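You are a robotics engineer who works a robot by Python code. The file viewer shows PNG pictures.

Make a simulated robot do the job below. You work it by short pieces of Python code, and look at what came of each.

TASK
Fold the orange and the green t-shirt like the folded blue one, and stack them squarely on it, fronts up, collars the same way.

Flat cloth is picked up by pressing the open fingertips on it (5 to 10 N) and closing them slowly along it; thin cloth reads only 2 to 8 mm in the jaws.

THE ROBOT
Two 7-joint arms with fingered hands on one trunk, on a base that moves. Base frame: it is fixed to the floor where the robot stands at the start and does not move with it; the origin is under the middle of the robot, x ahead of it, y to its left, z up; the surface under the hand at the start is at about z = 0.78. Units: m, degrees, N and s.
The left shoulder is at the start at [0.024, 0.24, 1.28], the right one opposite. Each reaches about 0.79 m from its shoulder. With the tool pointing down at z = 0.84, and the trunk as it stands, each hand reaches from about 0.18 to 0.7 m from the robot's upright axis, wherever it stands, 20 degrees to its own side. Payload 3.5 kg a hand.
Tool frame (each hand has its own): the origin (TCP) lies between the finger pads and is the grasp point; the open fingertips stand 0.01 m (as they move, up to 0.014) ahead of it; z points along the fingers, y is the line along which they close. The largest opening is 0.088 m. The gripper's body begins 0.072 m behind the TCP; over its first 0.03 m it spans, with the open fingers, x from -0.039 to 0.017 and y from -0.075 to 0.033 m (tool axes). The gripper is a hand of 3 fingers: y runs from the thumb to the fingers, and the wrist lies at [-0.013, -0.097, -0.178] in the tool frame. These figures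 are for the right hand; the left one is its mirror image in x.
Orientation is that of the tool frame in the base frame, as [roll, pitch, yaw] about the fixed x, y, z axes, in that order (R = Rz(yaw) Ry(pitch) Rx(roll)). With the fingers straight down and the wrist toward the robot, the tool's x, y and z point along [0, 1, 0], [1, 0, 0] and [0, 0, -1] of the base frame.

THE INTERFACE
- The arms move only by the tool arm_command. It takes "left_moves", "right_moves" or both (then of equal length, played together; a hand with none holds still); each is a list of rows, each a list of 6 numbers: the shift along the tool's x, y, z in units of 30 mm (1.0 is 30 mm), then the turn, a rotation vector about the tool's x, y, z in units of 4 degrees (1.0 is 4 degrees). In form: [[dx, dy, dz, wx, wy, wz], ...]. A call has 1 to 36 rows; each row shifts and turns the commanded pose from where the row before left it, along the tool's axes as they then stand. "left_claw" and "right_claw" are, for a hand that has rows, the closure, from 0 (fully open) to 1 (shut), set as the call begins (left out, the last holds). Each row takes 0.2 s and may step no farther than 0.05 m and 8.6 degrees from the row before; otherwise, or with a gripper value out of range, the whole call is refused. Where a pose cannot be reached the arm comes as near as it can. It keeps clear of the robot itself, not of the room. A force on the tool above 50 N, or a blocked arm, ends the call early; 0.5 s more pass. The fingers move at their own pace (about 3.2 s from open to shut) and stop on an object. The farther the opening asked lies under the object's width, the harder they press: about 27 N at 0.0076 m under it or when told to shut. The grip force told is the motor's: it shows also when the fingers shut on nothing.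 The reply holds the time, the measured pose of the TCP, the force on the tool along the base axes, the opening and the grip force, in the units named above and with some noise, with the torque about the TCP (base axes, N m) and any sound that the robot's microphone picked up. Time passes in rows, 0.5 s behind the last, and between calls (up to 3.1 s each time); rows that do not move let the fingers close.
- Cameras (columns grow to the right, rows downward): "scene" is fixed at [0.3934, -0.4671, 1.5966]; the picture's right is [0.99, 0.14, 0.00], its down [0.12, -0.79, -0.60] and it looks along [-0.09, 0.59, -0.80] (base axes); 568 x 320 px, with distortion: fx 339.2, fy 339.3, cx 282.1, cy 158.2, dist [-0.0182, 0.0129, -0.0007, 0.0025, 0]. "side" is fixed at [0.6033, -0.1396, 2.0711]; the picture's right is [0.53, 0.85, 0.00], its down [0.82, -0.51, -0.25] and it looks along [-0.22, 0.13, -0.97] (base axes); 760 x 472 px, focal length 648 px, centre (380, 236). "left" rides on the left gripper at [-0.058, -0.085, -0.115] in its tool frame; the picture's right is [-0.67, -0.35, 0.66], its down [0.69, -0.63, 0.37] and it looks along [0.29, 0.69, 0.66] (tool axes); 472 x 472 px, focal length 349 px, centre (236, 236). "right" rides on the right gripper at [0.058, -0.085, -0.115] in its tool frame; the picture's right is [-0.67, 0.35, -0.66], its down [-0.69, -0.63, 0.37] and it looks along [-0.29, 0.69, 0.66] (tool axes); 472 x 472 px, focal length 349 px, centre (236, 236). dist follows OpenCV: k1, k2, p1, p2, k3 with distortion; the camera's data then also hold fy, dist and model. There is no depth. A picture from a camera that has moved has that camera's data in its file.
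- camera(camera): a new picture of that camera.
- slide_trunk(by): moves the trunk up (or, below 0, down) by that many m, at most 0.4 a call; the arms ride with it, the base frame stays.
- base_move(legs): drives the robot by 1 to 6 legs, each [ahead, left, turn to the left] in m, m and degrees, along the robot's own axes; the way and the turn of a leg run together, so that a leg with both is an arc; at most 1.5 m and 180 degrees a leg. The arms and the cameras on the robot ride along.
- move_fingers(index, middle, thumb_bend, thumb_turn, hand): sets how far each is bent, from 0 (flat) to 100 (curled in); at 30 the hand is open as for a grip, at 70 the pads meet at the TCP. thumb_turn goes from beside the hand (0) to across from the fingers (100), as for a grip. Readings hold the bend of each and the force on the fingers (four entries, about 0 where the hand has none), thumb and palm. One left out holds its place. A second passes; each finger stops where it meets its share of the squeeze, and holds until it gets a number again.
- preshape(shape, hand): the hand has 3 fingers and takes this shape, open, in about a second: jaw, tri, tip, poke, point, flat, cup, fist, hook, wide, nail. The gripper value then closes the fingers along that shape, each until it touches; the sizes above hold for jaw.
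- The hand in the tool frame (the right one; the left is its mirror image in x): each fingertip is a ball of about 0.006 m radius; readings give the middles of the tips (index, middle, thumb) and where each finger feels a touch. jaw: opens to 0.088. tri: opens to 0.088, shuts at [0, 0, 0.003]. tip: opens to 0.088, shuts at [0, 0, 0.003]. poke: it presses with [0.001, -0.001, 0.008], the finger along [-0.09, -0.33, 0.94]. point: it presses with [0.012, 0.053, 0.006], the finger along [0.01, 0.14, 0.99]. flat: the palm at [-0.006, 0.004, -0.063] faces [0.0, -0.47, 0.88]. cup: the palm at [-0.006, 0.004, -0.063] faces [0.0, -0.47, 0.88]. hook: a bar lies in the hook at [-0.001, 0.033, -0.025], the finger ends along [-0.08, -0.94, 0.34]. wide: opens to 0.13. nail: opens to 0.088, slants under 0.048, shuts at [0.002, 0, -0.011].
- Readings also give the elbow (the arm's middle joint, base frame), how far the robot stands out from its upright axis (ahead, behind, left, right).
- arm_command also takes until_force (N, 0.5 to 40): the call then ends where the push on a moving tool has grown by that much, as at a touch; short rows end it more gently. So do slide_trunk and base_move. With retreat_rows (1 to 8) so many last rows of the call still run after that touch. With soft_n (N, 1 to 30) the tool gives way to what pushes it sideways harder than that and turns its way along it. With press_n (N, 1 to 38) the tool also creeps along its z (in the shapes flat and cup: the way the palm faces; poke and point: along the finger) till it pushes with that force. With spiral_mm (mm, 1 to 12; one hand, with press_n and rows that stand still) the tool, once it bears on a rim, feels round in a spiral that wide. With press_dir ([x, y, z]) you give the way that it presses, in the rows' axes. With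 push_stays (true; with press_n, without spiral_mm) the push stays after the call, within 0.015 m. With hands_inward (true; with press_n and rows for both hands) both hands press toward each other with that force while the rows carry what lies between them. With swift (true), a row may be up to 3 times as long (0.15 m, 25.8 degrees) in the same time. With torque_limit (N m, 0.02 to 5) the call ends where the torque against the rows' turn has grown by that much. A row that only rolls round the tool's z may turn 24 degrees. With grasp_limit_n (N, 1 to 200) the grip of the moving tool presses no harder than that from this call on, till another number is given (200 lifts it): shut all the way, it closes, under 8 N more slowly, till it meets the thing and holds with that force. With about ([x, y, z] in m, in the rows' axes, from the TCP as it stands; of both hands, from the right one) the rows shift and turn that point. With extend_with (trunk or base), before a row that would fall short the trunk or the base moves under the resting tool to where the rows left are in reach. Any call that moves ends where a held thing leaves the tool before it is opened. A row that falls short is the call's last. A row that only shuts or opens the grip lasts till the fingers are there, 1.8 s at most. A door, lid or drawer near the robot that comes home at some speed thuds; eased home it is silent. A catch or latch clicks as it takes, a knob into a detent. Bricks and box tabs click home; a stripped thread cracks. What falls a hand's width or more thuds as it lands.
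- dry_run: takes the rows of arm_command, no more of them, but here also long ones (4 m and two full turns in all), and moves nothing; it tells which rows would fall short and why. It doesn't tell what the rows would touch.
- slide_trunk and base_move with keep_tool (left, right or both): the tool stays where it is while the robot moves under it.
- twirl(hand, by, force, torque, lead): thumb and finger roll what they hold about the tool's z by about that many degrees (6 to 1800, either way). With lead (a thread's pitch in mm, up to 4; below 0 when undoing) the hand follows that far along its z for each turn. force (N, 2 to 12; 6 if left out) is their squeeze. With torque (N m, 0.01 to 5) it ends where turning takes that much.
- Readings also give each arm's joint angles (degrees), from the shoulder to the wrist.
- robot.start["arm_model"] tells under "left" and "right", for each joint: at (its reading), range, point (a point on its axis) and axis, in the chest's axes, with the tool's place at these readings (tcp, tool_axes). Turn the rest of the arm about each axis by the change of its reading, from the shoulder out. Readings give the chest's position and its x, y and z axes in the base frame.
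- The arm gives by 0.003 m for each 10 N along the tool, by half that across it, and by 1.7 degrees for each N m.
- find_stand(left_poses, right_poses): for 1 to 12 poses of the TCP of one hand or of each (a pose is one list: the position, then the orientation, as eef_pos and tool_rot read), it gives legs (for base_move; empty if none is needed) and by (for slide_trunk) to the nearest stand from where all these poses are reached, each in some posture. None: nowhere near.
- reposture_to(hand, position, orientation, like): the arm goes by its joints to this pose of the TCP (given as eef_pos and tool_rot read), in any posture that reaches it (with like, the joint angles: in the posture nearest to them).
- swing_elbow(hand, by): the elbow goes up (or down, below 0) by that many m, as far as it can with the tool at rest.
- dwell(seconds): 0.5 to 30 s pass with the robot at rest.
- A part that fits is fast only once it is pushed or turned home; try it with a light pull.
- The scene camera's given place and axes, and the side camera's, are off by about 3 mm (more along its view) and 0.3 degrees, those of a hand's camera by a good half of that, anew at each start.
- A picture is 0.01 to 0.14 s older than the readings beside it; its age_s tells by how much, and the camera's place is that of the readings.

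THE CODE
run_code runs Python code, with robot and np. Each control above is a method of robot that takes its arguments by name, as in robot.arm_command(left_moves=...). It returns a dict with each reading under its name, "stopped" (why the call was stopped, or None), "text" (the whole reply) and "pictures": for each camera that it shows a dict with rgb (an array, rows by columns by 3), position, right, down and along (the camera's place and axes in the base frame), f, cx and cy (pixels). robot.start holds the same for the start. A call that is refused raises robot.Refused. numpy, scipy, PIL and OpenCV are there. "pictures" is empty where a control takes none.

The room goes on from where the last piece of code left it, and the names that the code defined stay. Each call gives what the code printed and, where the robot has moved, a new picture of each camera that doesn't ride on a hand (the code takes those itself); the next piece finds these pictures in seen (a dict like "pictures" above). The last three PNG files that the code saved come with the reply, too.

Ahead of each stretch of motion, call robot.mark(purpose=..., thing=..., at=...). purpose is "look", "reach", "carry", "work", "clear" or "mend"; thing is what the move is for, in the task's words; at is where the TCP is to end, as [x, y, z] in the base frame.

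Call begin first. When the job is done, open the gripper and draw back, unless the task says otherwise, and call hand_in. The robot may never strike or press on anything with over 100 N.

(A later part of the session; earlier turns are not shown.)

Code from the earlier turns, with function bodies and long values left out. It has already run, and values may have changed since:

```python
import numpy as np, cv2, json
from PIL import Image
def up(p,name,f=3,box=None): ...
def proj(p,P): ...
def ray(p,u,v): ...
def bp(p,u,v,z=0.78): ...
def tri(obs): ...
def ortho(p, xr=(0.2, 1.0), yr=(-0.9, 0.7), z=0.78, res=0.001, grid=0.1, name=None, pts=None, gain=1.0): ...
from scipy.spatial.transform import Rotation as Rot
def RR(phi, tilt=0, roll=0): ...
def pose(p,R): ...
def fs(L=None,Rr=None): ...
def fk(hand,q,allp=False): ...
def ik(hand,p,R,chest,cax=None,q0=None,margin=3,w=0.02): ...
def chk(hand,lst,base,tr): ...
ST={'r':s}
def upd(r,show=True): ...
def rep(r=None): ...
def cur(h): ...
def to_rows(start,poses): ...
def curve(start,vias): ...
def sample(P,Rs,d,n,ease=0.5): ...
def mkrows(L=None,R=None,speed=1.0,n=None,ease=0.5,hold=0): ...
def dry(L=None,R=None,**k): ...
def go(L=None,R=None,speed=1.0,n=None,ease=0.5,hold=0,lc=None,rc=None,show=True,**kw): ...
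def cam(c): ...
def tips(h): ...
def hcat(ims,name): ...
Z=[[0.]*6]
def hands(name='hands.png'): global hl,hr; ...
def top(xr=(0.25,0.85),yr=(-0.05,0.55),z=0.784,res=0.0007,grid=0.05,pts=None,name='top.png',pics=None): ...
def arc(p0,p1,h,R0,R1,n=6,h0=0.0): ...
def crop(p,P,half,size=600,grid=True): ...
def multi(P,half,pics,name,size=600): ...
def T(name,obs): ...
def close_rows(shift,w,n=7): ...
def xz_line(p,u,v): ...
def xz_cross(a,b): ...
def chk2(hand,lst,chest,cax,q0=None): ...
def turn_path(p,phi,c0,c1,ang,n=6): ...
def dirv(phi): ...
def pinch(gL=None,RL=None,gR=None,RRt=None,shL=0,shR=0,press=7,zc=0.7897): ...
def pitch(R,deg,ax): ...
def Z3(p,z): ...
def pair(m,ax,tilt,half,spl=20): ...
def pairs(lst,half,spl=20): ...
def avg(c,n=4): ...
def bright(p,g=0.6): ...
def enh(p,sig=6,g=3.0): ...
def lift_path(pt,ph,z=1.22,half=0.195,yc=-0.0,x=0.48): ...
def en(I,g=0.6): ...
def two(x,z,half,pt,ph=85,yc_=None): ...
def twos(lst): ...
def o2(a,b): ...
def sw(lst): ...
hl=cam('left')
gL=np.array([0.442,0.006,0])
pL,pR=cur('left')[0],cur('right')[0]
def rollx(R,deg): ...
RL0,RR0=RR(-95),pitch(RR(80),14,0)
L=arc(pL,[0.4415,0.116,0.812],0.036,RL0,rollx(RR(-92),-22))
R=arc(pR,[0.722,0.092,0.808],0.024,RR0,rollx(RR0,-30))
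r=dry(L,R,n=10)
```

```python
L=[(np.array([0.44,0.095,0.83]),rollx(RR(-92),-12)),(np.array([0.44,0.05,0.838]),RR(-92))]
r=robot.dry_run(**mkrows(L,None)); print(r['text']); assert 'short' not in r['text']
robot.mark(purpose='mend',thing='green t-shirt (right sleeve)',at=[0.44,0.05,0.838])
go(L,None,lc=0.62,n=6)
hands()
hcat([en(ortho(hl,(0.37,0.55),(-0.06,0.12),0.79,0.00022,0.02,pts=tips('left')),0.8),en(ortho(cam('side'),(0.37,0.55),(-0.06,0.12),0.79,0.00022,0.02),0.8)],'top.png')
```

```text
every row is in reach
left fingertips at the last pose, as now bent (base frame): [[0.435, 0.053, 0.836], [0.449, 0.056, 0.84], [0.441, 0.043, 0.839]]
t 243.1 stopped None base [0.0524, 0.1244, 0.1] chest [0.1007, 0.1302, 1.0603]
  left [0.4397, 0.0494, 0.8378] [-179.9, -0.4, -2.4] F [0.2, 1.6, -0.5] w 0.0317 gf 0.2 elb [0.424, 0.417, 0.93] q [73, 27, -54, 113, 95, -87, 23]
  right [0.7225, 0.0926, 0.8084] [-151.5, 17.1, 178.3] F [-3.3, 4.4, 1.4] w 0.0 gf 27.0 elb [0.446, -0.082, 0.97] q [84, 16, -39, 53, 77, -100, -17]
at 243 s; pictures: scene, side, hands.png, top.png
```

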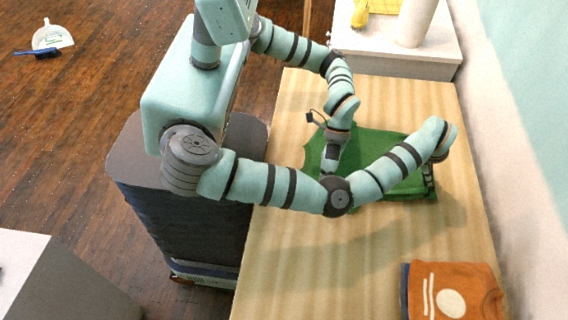

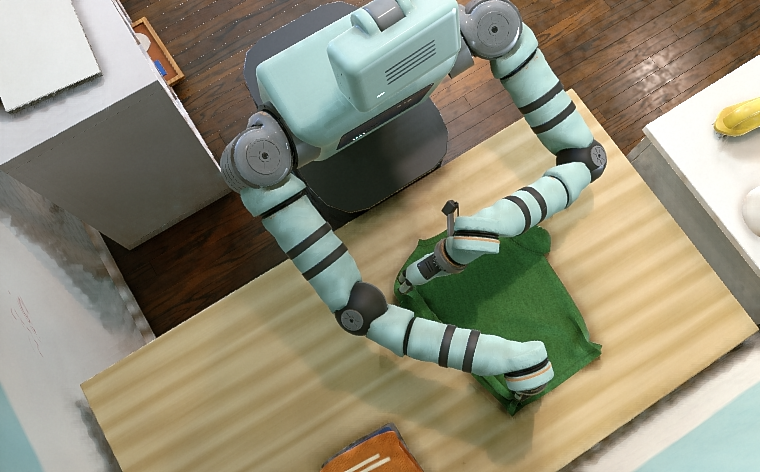

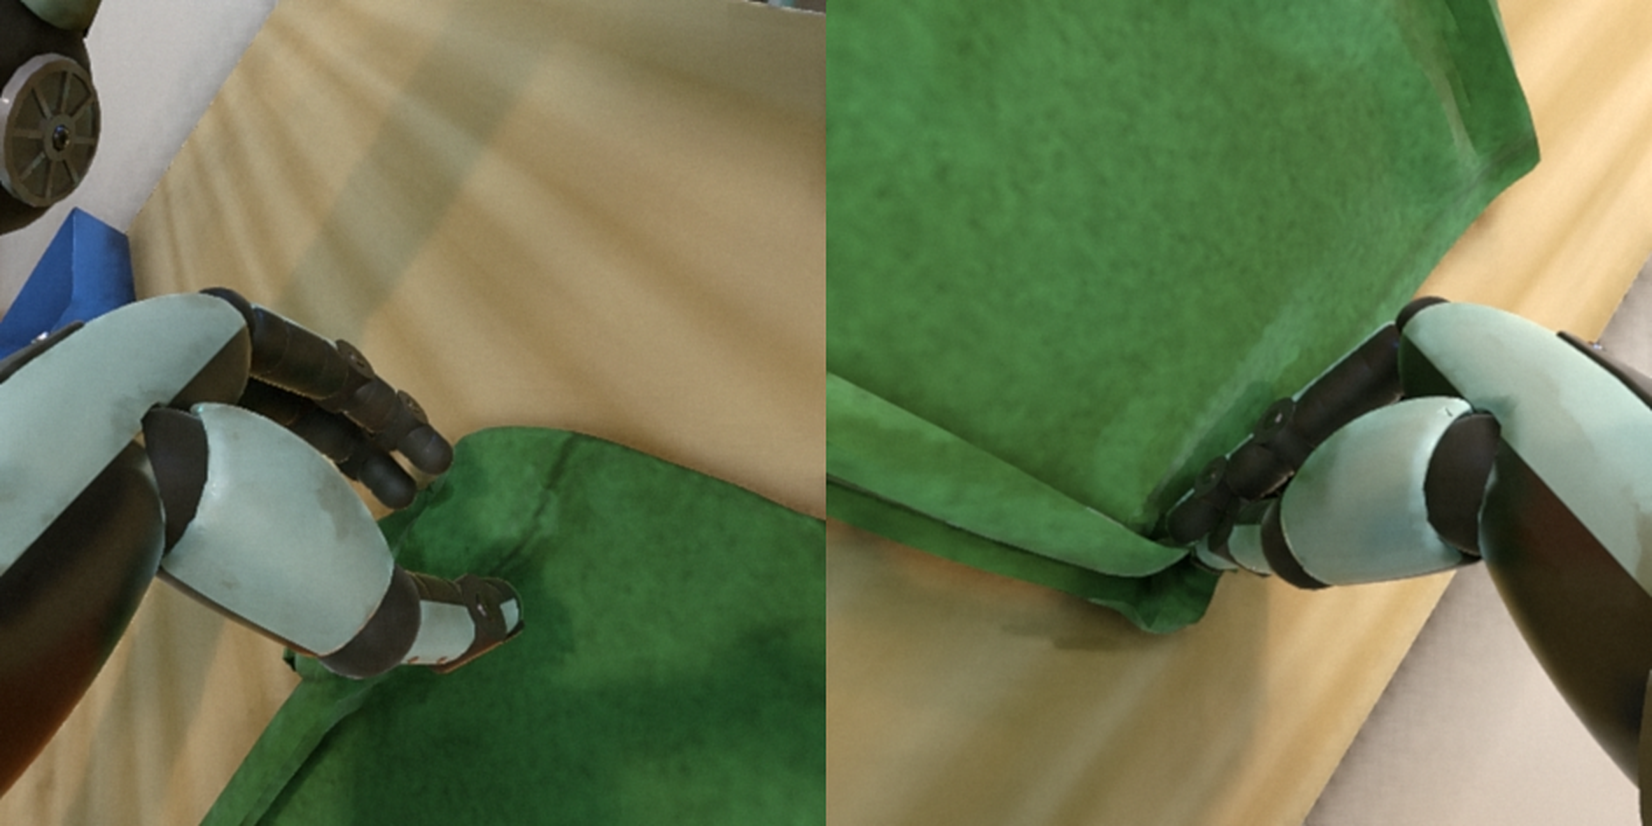

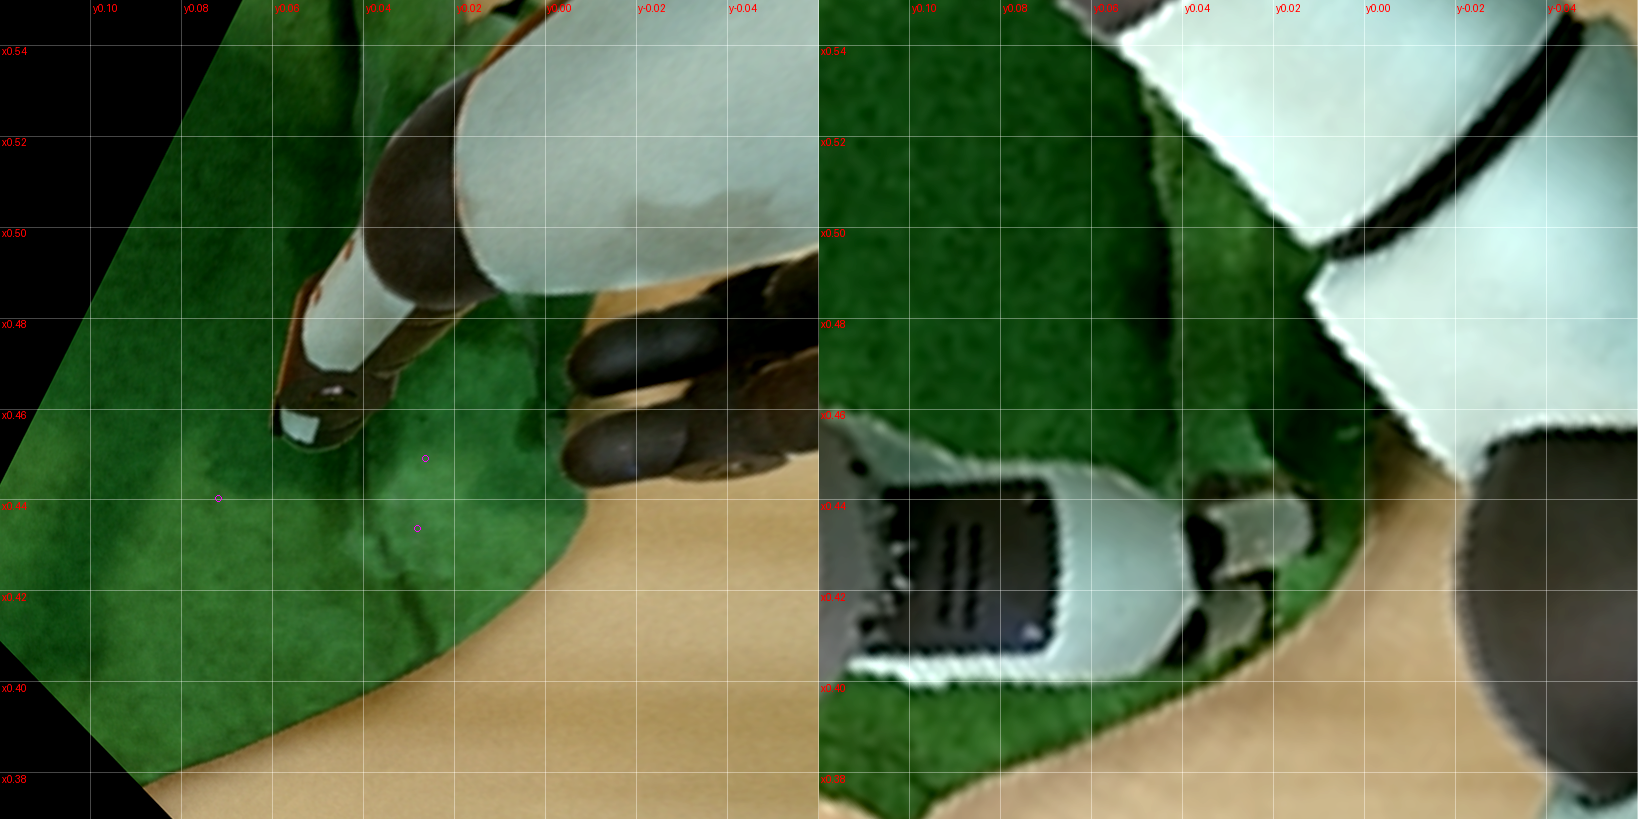

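```python
RG=RR(-92,tilt=-12); g=np.array([0.448,0.0085,0.7945])
L=[(np.array([0.445,0.018,0.828]),RR(-92,tilt=-8)),(Z3(g,0.806),RG),(g,RG)]
r=robot.dry_run(**mkrows(L,None)); print(r['text']); assert 'short' not in r['text']
robot.mark(purpose='mend',thing='green t-shirt (right sleeve)',at=g.tolist())
go(L,None,speed=0.7)
print(tips('left'))
hl0=cam('left')
d=RG.inv().apply([0,0.014,0])/6/0.03
upd(robot.arm_command(left_moves=[[*d,0,0,0]]*6+Z*2,left_claw=1))
print(ST['r']['left_fingertips'])
hl=cam('left')
hcat([en(crop(hl0,g,0.05,800),0.7),en(crop(hl,g,0.05,800),0.7)],'m.png')
```

```text
every row is in reach
left fingertips at the last pose, as now bent (base frame): [[0.442, -0.012, 0.787], [0.457, -0.013, 0.787], [0.448, 0.032, 0.796]]
t 244.8 stopped None base [0.0524, 0.1244, 0.1] chest [0.1007, 0.1295, 1.0604]
  left [0.4476, 0.0083, 0.7949] [-168.2, 0.2, -2.2] F [-1.8, 3.5, 0.6] w 0.0317 gf 0.1 elb [0.434, 0.348, 0.943] q [80, 16, -62, 97, 95, -92, 26]
  right [0.7226, 0.092, 0.8083] [-151.6, 17.1, 178.2] F [-2.3, 3.6, 0.7] w 0.0 gf 26.9 elb [0.446, -0.082, 0.97] q [84, 16, -39, 53, 77, -100, -17]
[[ 0.44169387 -0.01192034  0.78758458]
 [ 0.45703559 -0.01372615  0.7874812 ]
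 [ 0.44817711  0.03094863  0.79697759]]
t 246.9 stopped None base [0.0524, 0.1244, 0.1] chest [0.1006, 0.1296, 1.0604]
  left [0.4475, 0.0231, 0.7949] [-168.2, 0.2, -2.2] F [-1.0, 3.5, 0.8] w 0.0 gf 26.6 elb [0.434, 0.363, 0.942] q [79, 19, -62, 100, 95, -92, 26]
  right [0.7225, 0.0922, 0.8084] [-151.6, 17.1, 178.2] F [-2.4, 3.1, 0.0] w 0.0 gf 26.7 elb [0.446, -0.082, 0.97] q [84, 16, -39, 53, 77, -100, -17]
[[-0.0051, 0.0027, 0.0033], [0.0094, -0.0001, 0.0042], [0.0005, -0.0084, 0.0036]]
at 247 s; pictures: scene, side, m.png
```

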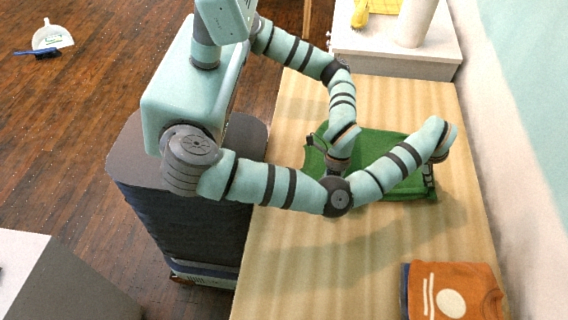

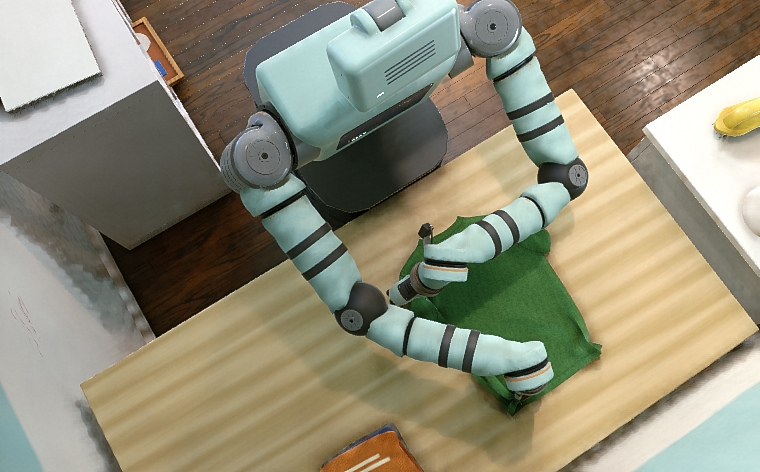

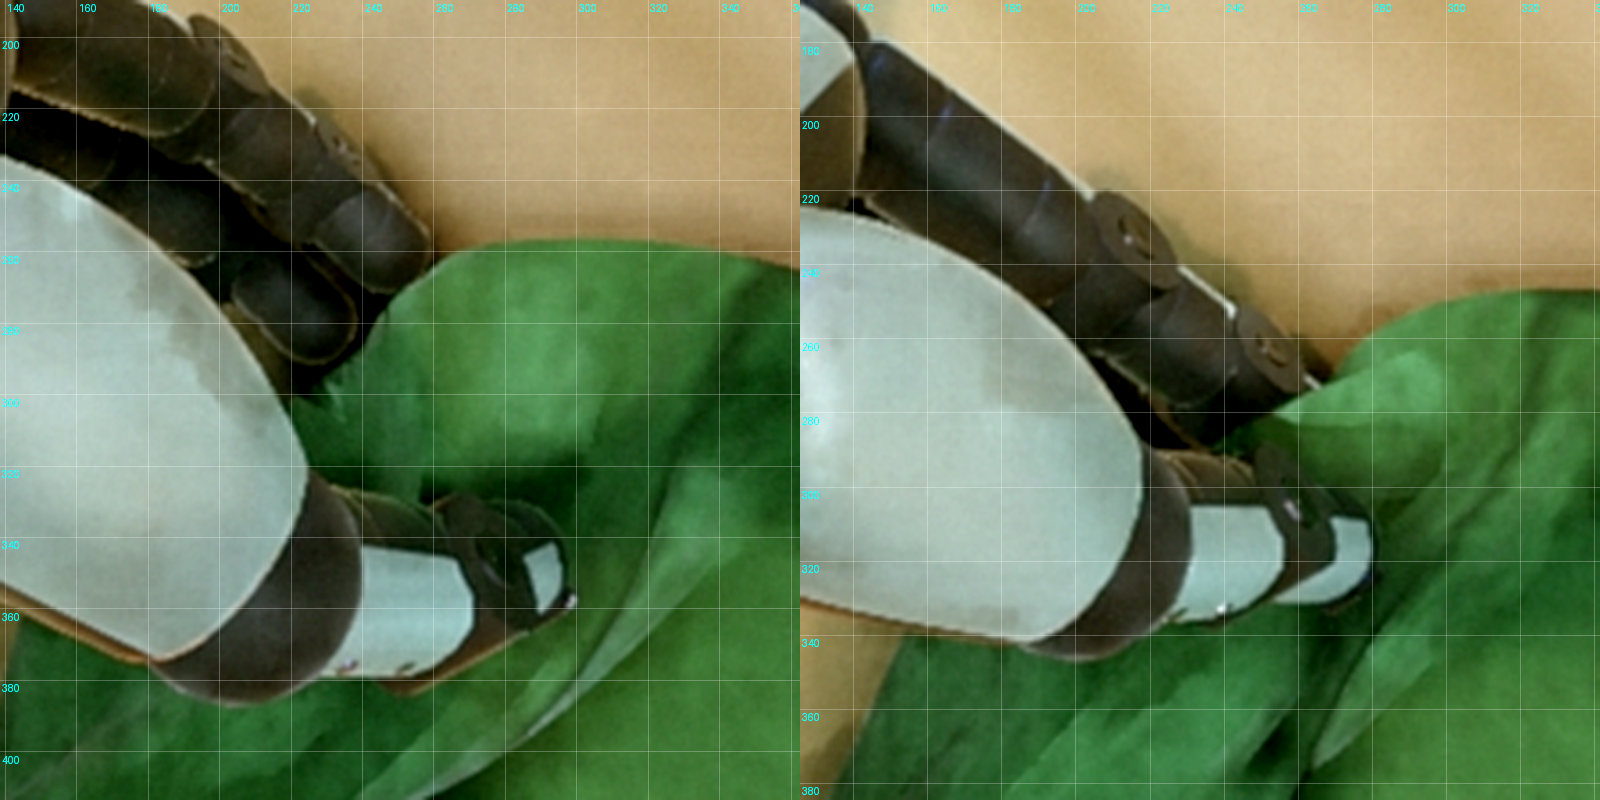

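```python
pL=cur('left')[0]
L=arc(pL,[0.447,0.118,0.812],0.038,RG,rollx(RR(-92),-12))
r=robot.dry_run(**mkrows(L,None,n=10)); print(r['text']); assert 'short' not in r['text']
robot.mark(purpose='work',thing='green t-shirt (right side fold)',at=[0.447,0.118,0.812])
go(L,None,n=9)
print(ST['r']['left_fingertips'],ST['r']['right_fingertips'])
hands()
top((0.30,0.80),(-0.08,0.38),res=0.00055)
```

```text
every row is in reach
left fingertips at the last pose, as now bent (base frame): [[0.441, 0.113, 0.809], [0.457, 0.117, 0.808], [0.447, 0.124, 0.806]]
t 250.0 stopped None base [0.0524, 0.1244, 0.1] chest [0.1006, 0.1303, 1.0601]
  left [0.4461, 0.1175, 0.8121] [168.3, -0.4, -1.4] F [0.6, 2.0, 0.4] w 0.0 gf 27.4 elb [0.356, 0.5, 0.876] q [53, 38, -42, 121, 95, -77, 3]
  right [0.7225, 0.0927, 0.8084] [-151.5, 17.1, 178.3] F [-3.7, 2.6, 0.6] w 0.0 gf 26.8 elb [0.446, -0.082, 0.97] q [84, 16, -39, 53, 77, -100, -17]
[[-0.0049, 0.0046, 0.0036], [0.0102, 0.0002, 0.0042], [0.0, -0.0065, 0.0042]] [[0.0048, -0.0022, 0.0015], [-0.0089, 0.0083, 0.006], [-0.0046, -0.0008, 0.0024]]
at 250 s; pictures: scene, side, hands.png, top.png
```

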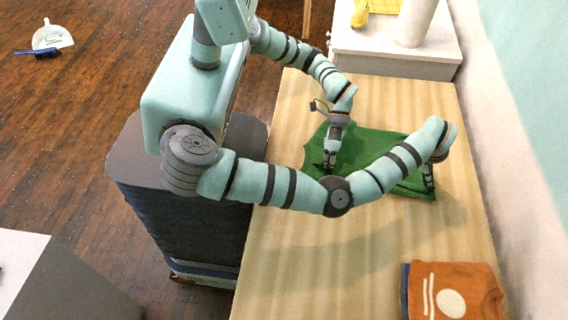

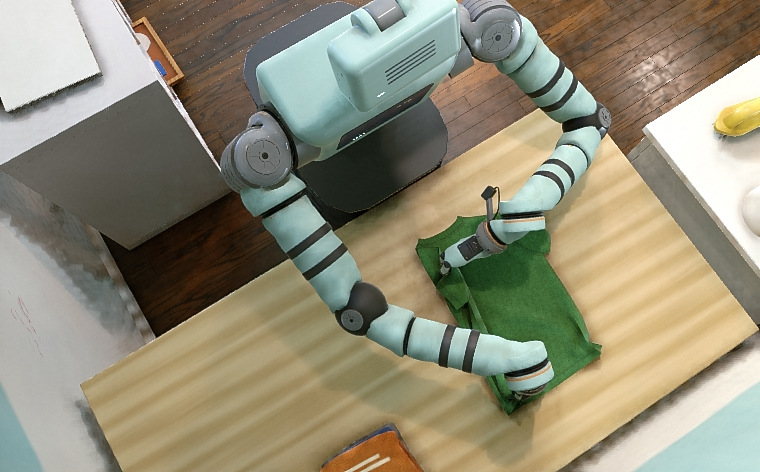

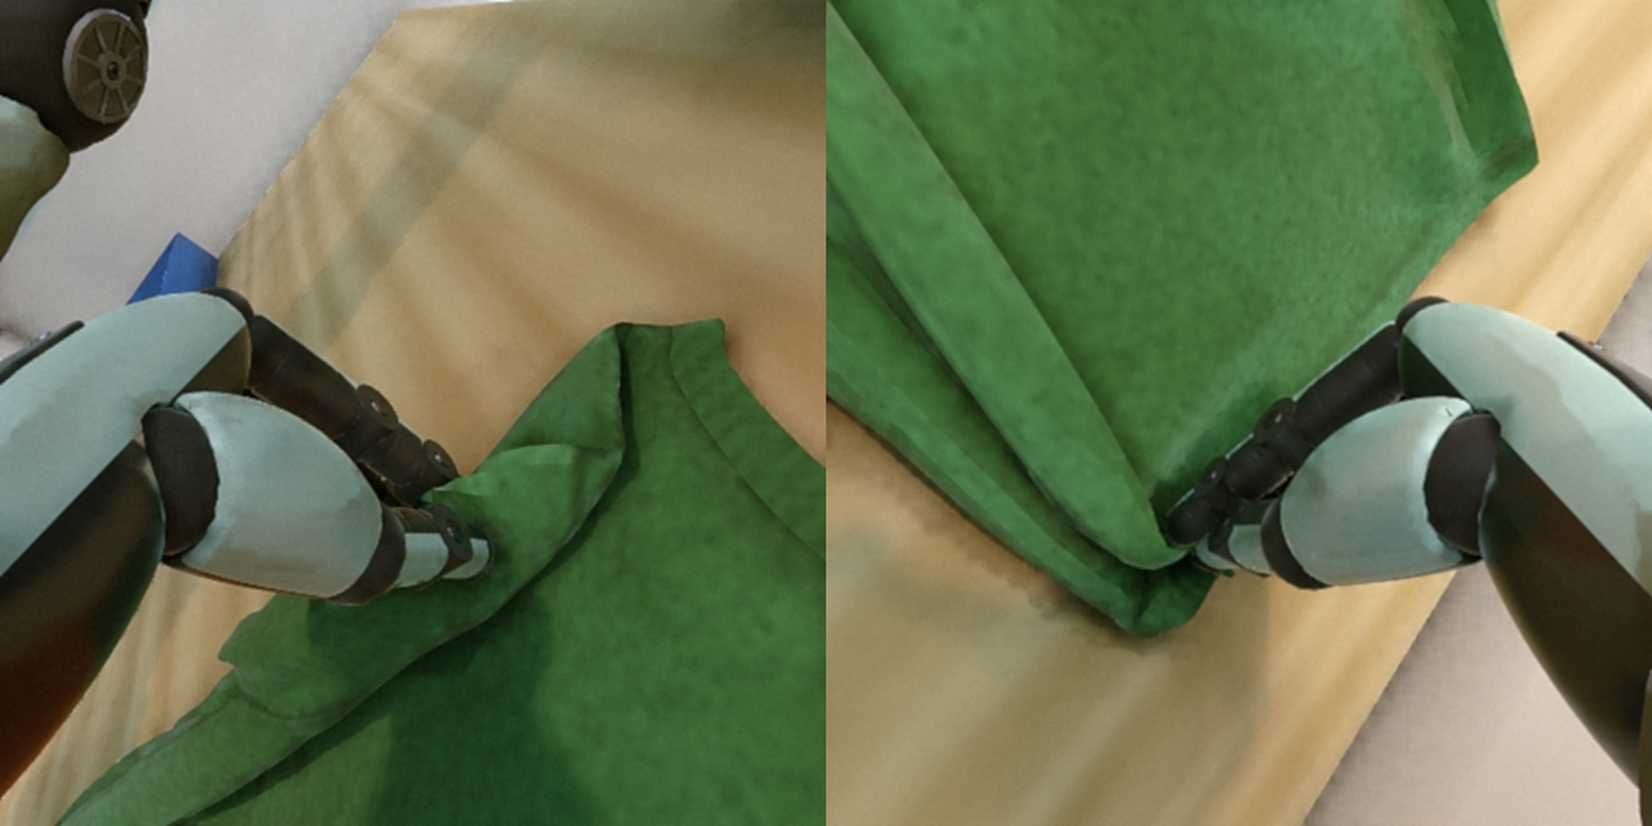

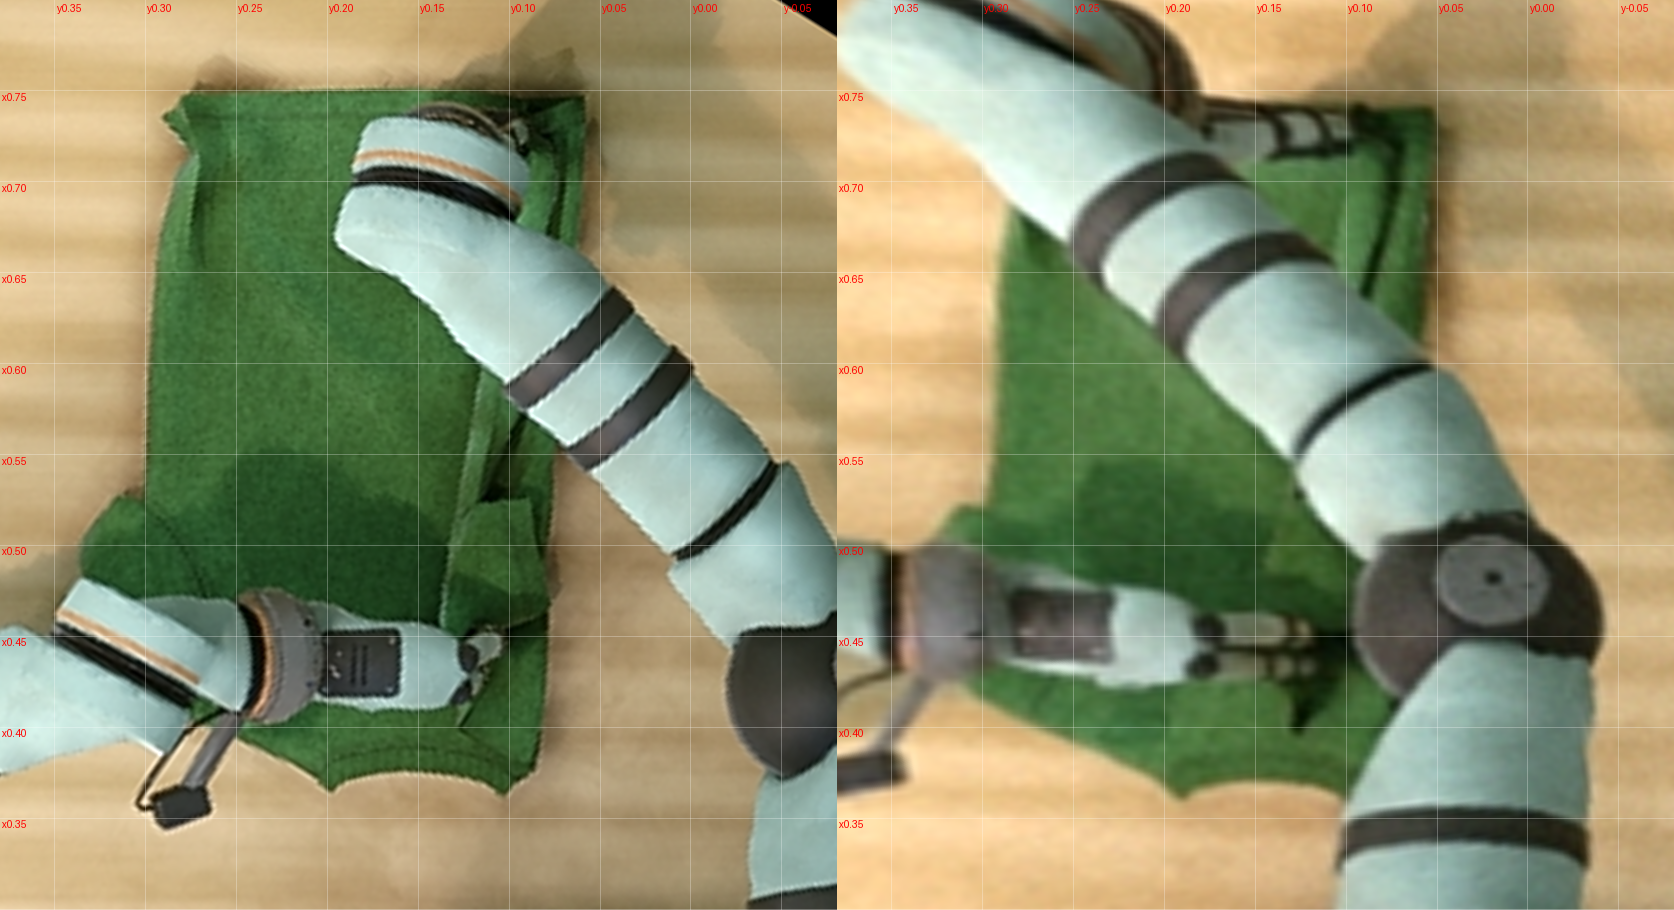

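```python
robot.mark(purpose='work',thing='green t-shirt (right side fold)',at=[0.722,0.117,0.805])
R=[(np.array([0.7225,0.106,0.811]),rollx(RR0,-30)),(np.array([0.7225,0.118,0.805]),rollx(RR0,-28))]
r=robot.dry_run(**mkrows(None,R)); print(r['text']); assert 'short' not in r['text']
go(None,R,n=4)
hr=cam('right')
hcat([en(ortho(cam('scene'),(0.55,0.80),(0.0,0.25),0.785,0.0003,0.02),0.8),Image.fromarray(hr['rgb']).resize((833,833),Image.LANCZOS)],'top.png')
Rs=[(np.array([0.7225,0.112,0.802]),rollx(pitch(RR(82),10,0),-14)),(np.array([0.7225,0.125,0.7995]),rollx(pitch(RR(84),8,0),0)),(np.array([0.7225,0.175,0.7995]),rollx(pitch(RR(84),8,0),4))]
dry(None,Rs)
```

```text
every row is in reach
right fingertips at the last pose, as now bent (base frame): [[0.717, 0.115, 0.803], [0.733, 0.122, 0.799], [0.727, 0.116, 0.805]]
t 252.0 stopped None base [0.0524, 0.1244, 0.1] chest [0.1006, 0.1303, 1.0601]
  left [0.4461, 0.1175, 0.8122] [168.3, -0.4, -1.4] F [0.5, 1.9, 0.3] w 0.0 gf 27.2 elb [0.356, 0.5, 0.876] q [53, 38, -42, 121, 95, -77, 3]
  right [0.7217, 0.1177, 0.8056] [-153.6, 16.8, 177.6] F [-2.9, 3.1, 1.3] w 0.0 gf 26.8 elb [0.445, -0.064, 0.974] q [85, 12, -39, 49, 76, -97, -18]
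DRY every row is in reach
right fingertips at the last pose, as now bent (base frame): [[0.718, 0.174, 0.796], [0.734, 0.182, 0.795], [0.728, 0.174, 0.798]]
at 252 s; pictures: scene, side, top.png
```

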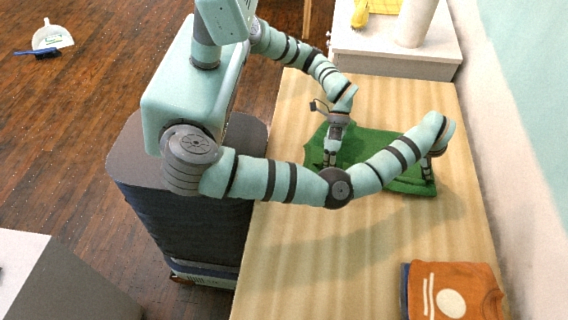

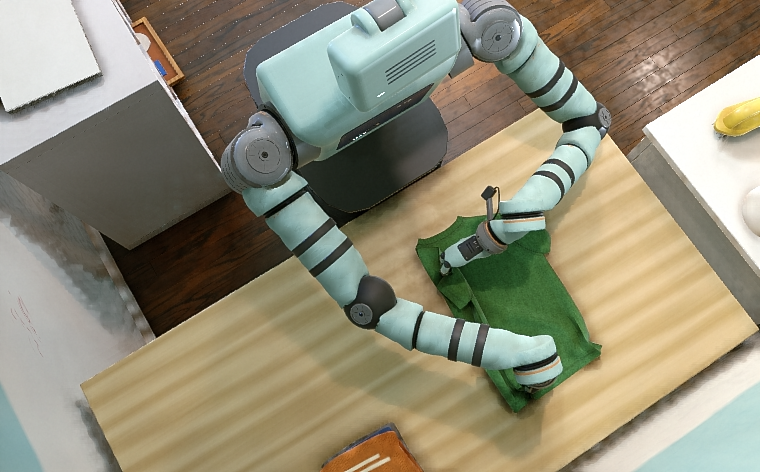

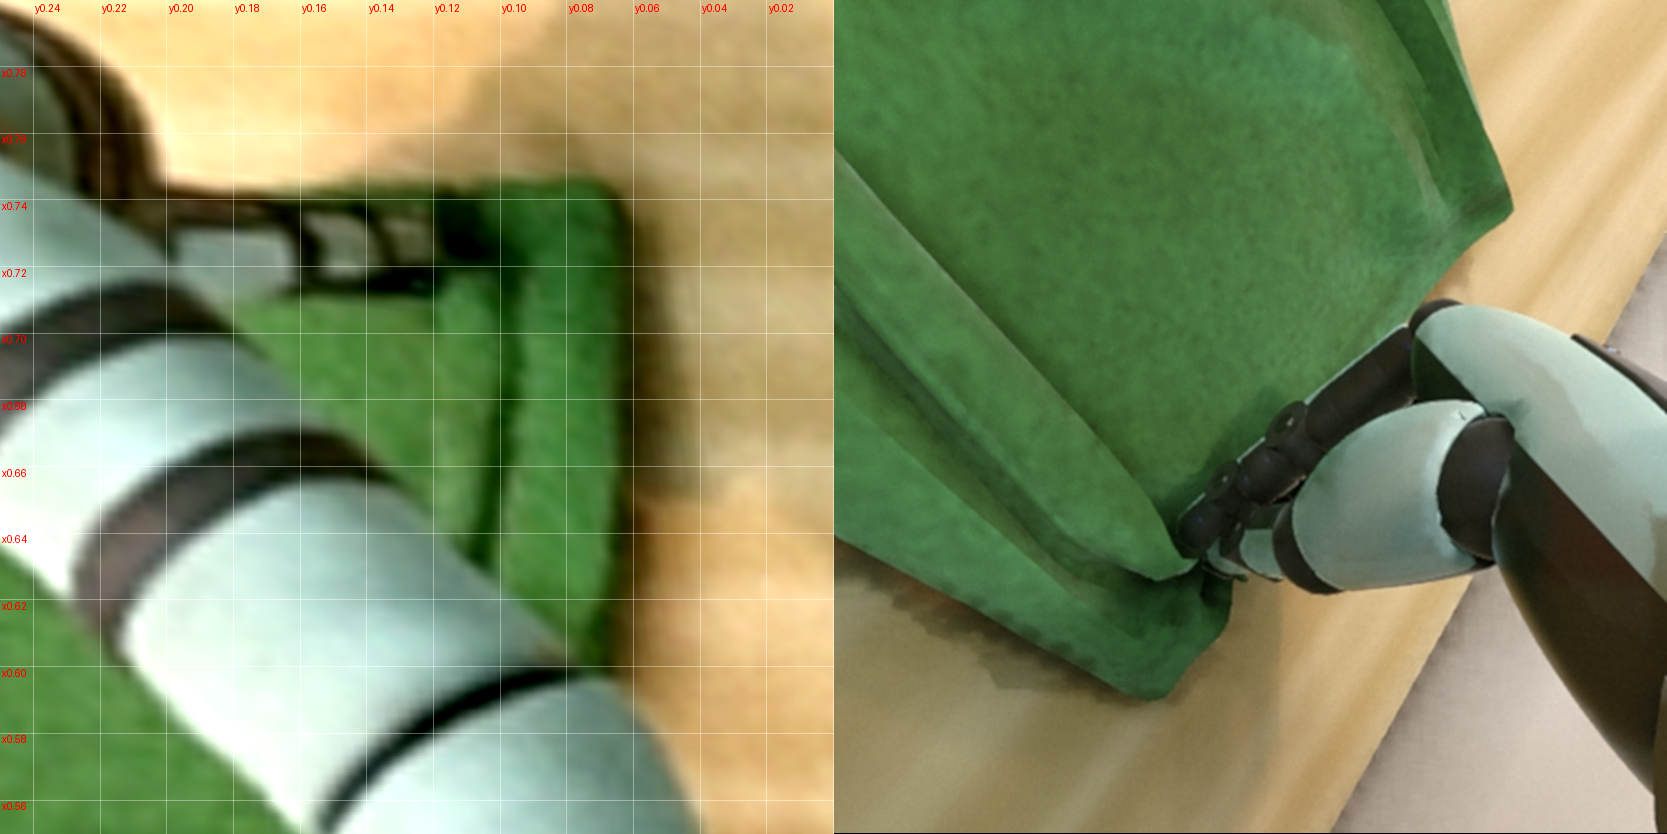

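```python
Ro=[(np.array([0.7222,0.1125,0.802]),rollx(pitch(RR(82),10,0),-12))]
Lo=[(np.array([0.448,0.107,0.810]),rollx(RR(-92),4))]
robot.mark(purpose='work',thing='green t-shirt (smooth right flap)',at=[0.475,0.21,0.807])
go(Lo,Ro,n=5,ease=1.0,lc=0.76,rc=0.78,show=False)
Rs=[(np.array([0.72,0.125,0.7998]),rollx(pitch(RR(84),8,0),0)),(np.array([0.716,0.165,0.7995]),rollx(pitch(RR(84),8,0),4)),(np.array([0.712,0.178,0.812]),rollx(pitch(RR(84),8,0),4))]
Ls=[(np.array([0.456,0.135,0.809]),rollx(RR(-92),8)),(np.array([0.472,0.20,0.8075]),rollx(RR(-92),8)),(np.array([0.474,0.222,0.825]),rollx(RR(-92),6))]
r=robot.dry_run(**mkrows(Ls,Rs,n=9)); print(r['text']); assert 'short' not in r['text']
go(Ls,Rs,n=9)
hands()
top((0.30,0.80),(-0.08,0.38),res=0.00055)
```

```text
every row is in reach
left fingertips at the last pose, as now bent (base frame): [[0.468, 0.207, 0.82], [0.482, 0.206, 0.82], [0.475, 0.241, 0.824]]
right fingertips at the last pose, as now bent (base frame): [[0.709, 0.192, 0.811], [0.723, 0.191, 0.812], [0.71, 0.171, 0.81]]
t 255.0 stopped stopped in row 4 (right hand): the held thing left the tool; the commanded pose is now the measured one base [0.0524, 0.1244, 0.1] chest [0.1007, 0.13, 1.0601]
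  left [0.4537, 0.1276, 0.8087] [-172.8, 0.4, -2.0] F [0.0, 1.4, -1.0] w 0.02 gf 4.7 elb [0.408, 0.474, 0.934] q [69, 38, -54, 117, 101, -91, 19]
  right [0.7205, 0.121, 0.8003] [-178.5, 8.5, 173.6] F [-2.6, 2.2, 1.9] w 0.019 gf 0.1 elb [0.438, -0.098, 0.946] q [78, 16, -26, 50, 90, -88, -31]
at 255 s; pictures: scene, side, hands.png, top.png
```

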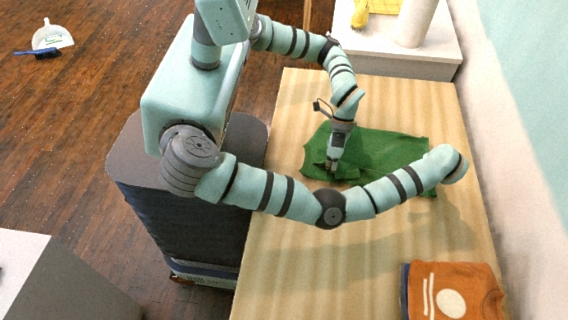

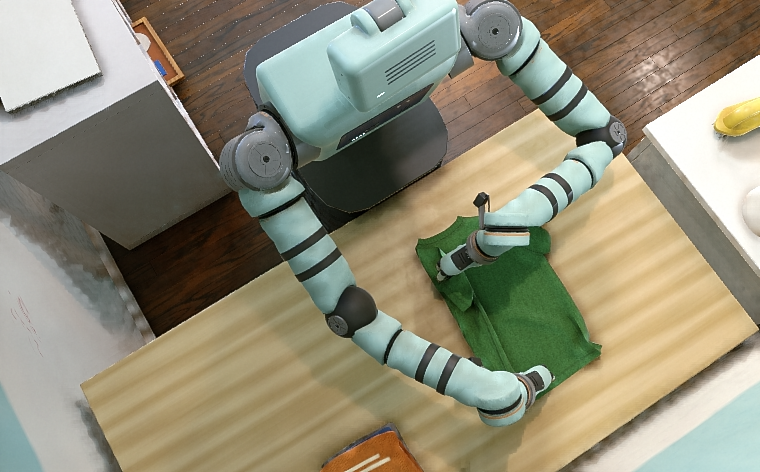

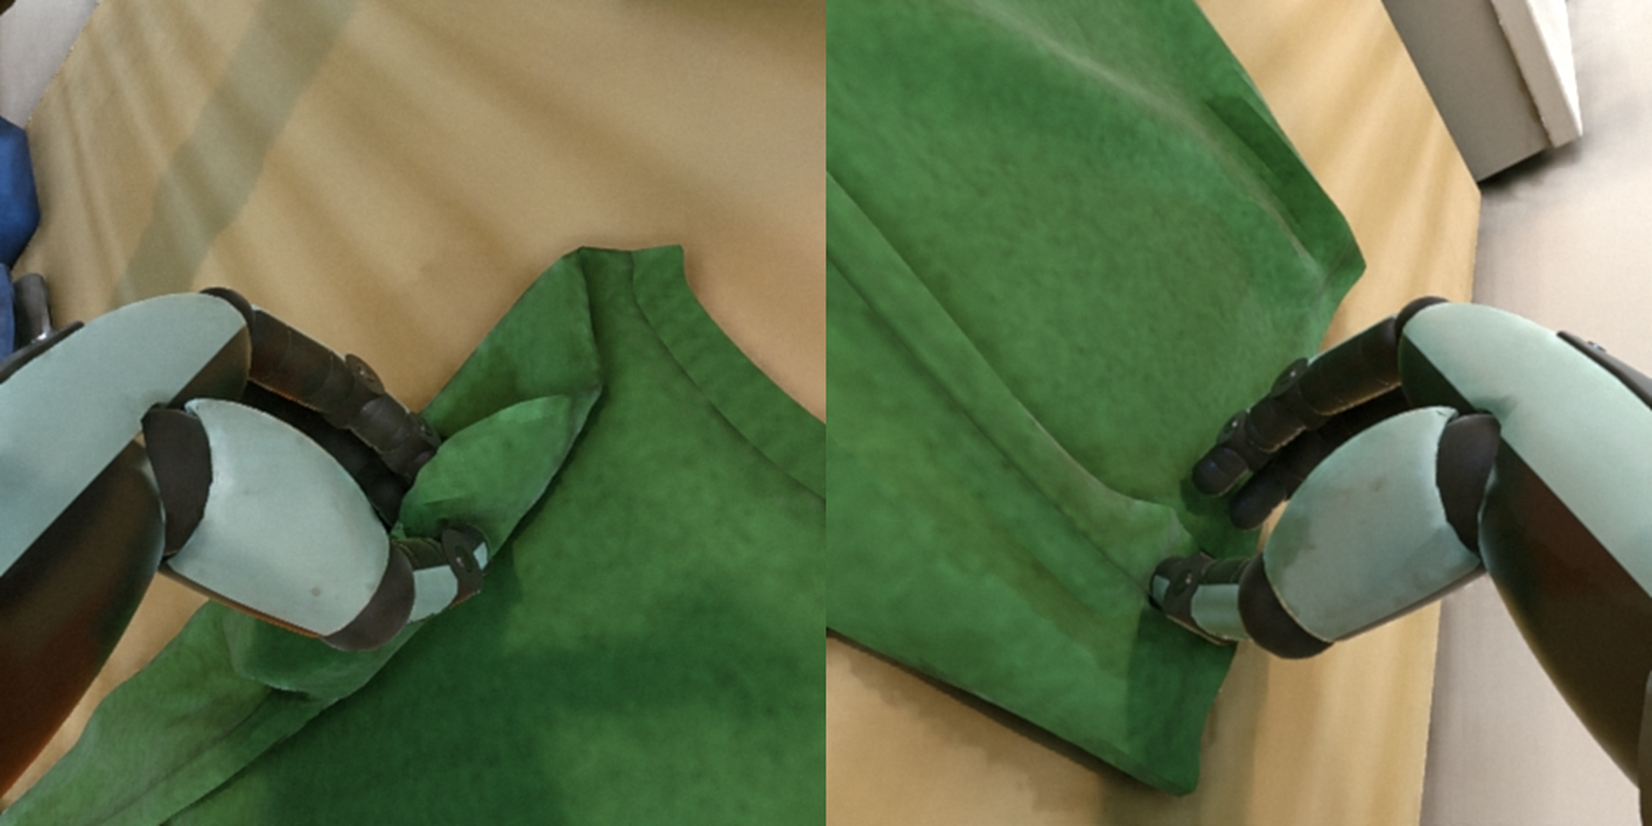

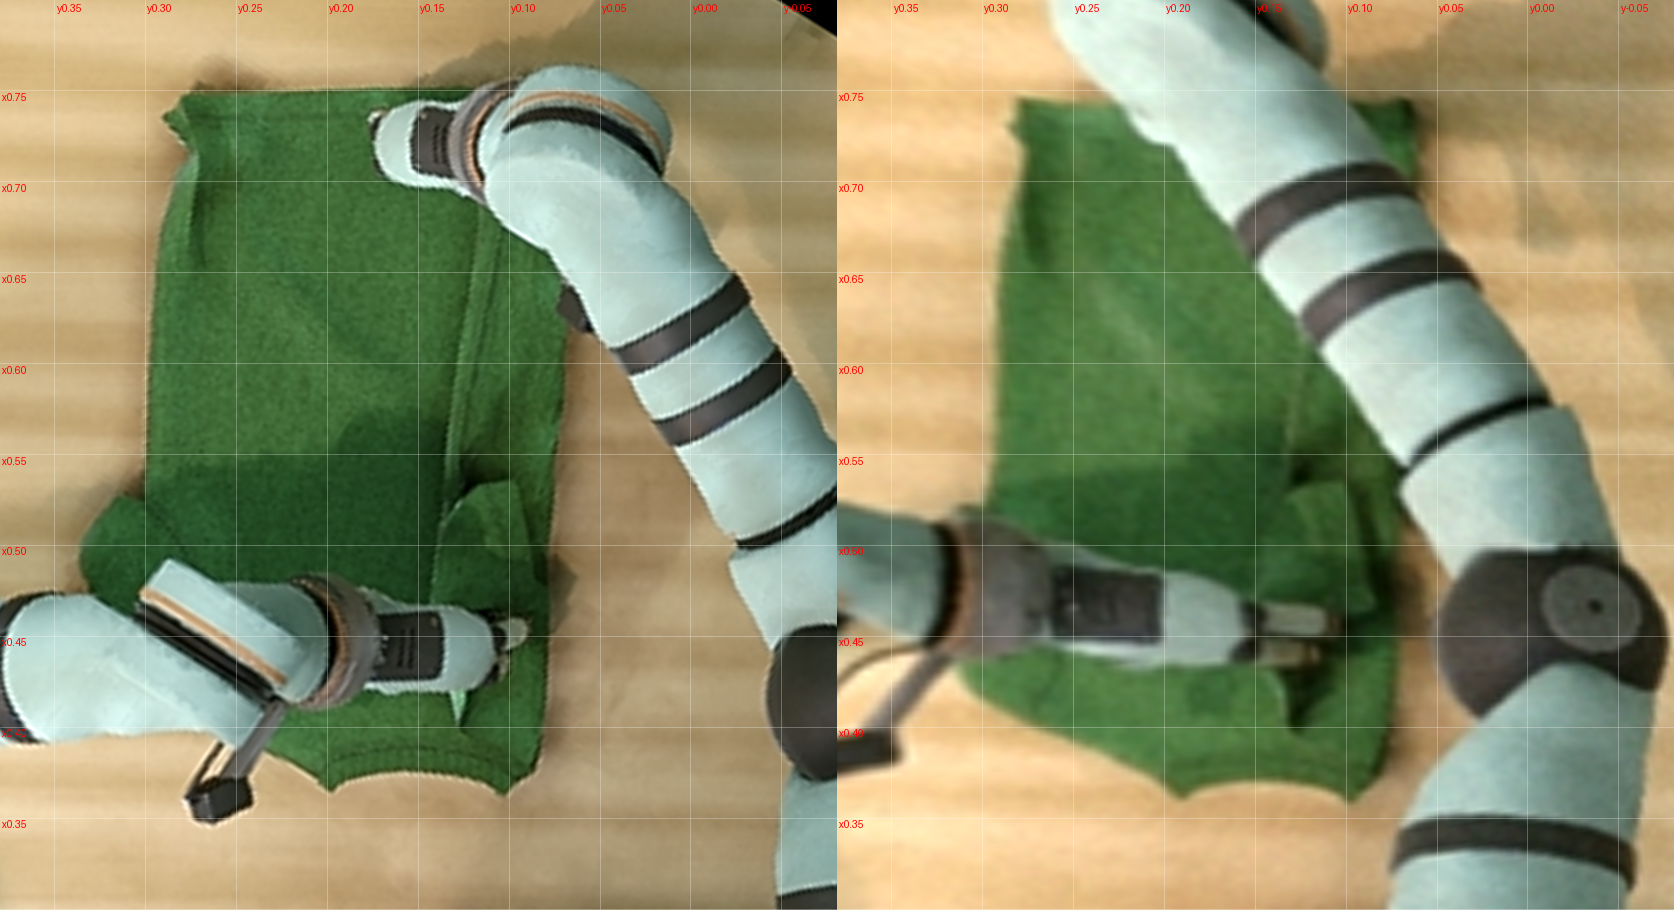

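```python
r=ST['r']; print(r['text'])
```

```text
t: 255.0
left_eef_pos: [0.4537, 0.1276, 0.8087]
left_tool_rot: [-172.8, 0.4, -2.0]
left_contact_force: [0.0, 1.4, -1.0]
left_moment: [-0.46, -0.1, 0.16]
left_gripper_width: 0.02
left_finger_force: 4.7
left_shape: jaw
left_bend: [67.0, 64.0, 62.0, 100.0]
left_finger forces: [0.0, 0.1, 0.0, 0.0, 0.0, 0.1]
left_fingertips: [[-0.0048, 0.0127, 0.0016], [0.0087, 0.014, 0.0018], [-0.0009, -0.0091, -0.0002]]
left_joint angles: [69.3, 37.9, -53.5, 116.7, 100.6, -90.7, 18.7]
left_elbow: [0.408, 0.474, 0.934]
right_eef_pos: [0.7205, 0.121, 0.8003]
right_tool_rot: [-178.5, 8.5, 173.6]
right_contact_force: [-2.6, 2.2, 1.9]
right_moment: [-0.46, -0.6, -0.09]
right_gripper_width: 0.019
right_finger_force: 0.1
right_shape: jaw
right_bend: [61.0, 61.0, 61.0, 100.0]
right_finger forces: [0.1, 0.1, 0.0, 0.0, 0.0, 0.0]
right_fingertips: [[0.0056, 0.0162, 0.0042], [-0.0088, 0.0152, 0.0031], [0.0, -0.0162, 0.0019]]
right_joint angles: [78.0, 16.1, -26.1, 50.2, 89.5, -88.5, -30.6]
right_elbow: [0.438, -0.098, 0.946]
left joints allow a turn about the tool's z of: [100.0, -100.0]
right joints allow a turn about the tool's z of: [120.0, -10.0]
trunk travel left (down, up): [-0.144, 0.311]
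robot x, y, heading: [0.0524, 0.1244, 0.1]
stands out: [0.7, 0.24, 0.41, 0.31]
chest position: [0.1007, 0.13, 1.0601]
chest axes: [[0.9667, 0.004, -0.2557], [-0.0042, 1.0, -0.0003], [0.2557, 0.0013, 0.9668]]
stopped in row 4 (right hand): the held thing left the tool; the commanded pose is now the measured one
at 255 s; pictures: none, as the robot has not moved
```

```python
Rs=[(np.array([0.7195,0.132,0.7975]),rollx(pitch(RR(84),8,0),3)),(np.array([0.717,0.162,0.7972]),rollx(pitch(RR(84),8,0),5)),(np.array([0.712,0.176,0.812]),rollx(pitch(RR(84),8,0),4))]
Ls=[(np.array([0.457,0.145,0.811]),rollx(RR(-92),12)),(np.array([0.470,0.21,0.811]),rollx(RR(-92),12)),(np.array([0.474,0.235,0.83]),rollx(RR(-92),8))]
r=robot.dry_run(**mkrows(Ls,Rs,n=10)); print(r['text']); assert 'short' not in r['text']
go(Ls,Rs,n=10,lc=0.6)
print(ST['r']['left_fingertips'])
hands()
top((0.30,0.80),(-0.08,0.38),res=0.00055)
```

```text
every row is in reach
left fingertips at the last pose, as now bent (base frame): [[0.469, 0.225, 0.826], [0.483, 0.222, 0.826], [0.473, 0.243, 0.831]]
right fingertips at the last pose, as now bent (base frame): [[0.709, 0.193, 0.809], [0.723, 0.19, 0.812], [0.711, 0.16, 0.809]]
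t 257.7 stopped None base [0.0524, 0.1244, 0.1] chest [0.101, 0.1305, 1.0596]
  left [0.4743, 0.2354, 0.8294] [-171.9, 0.1, -1.9] F [-1.9, 1.7, 2.2] w 0.0343 gf 0.1 elb [0.367, 0.56, 0.964] q [64, 56, -44, 121, 113, -91, 6]
  right [0.7122, 0.1767, 0.8118] [175.2, 7.8, 173.2] F [-2.6, 2.0, 1.7] w 0.0192 gf 0.1 elb [0.436, -0.074, 0.946] q [79, 12, -25, 49, 89, -83, -31]
[[-0.0052, 0.0228, 0.0023], [0.0094, 0.0239, 0.0029], [-0.0002, -0.0237, 0.0037]]
at 258 s; pictures: scene, side, hands.png, top.png
```

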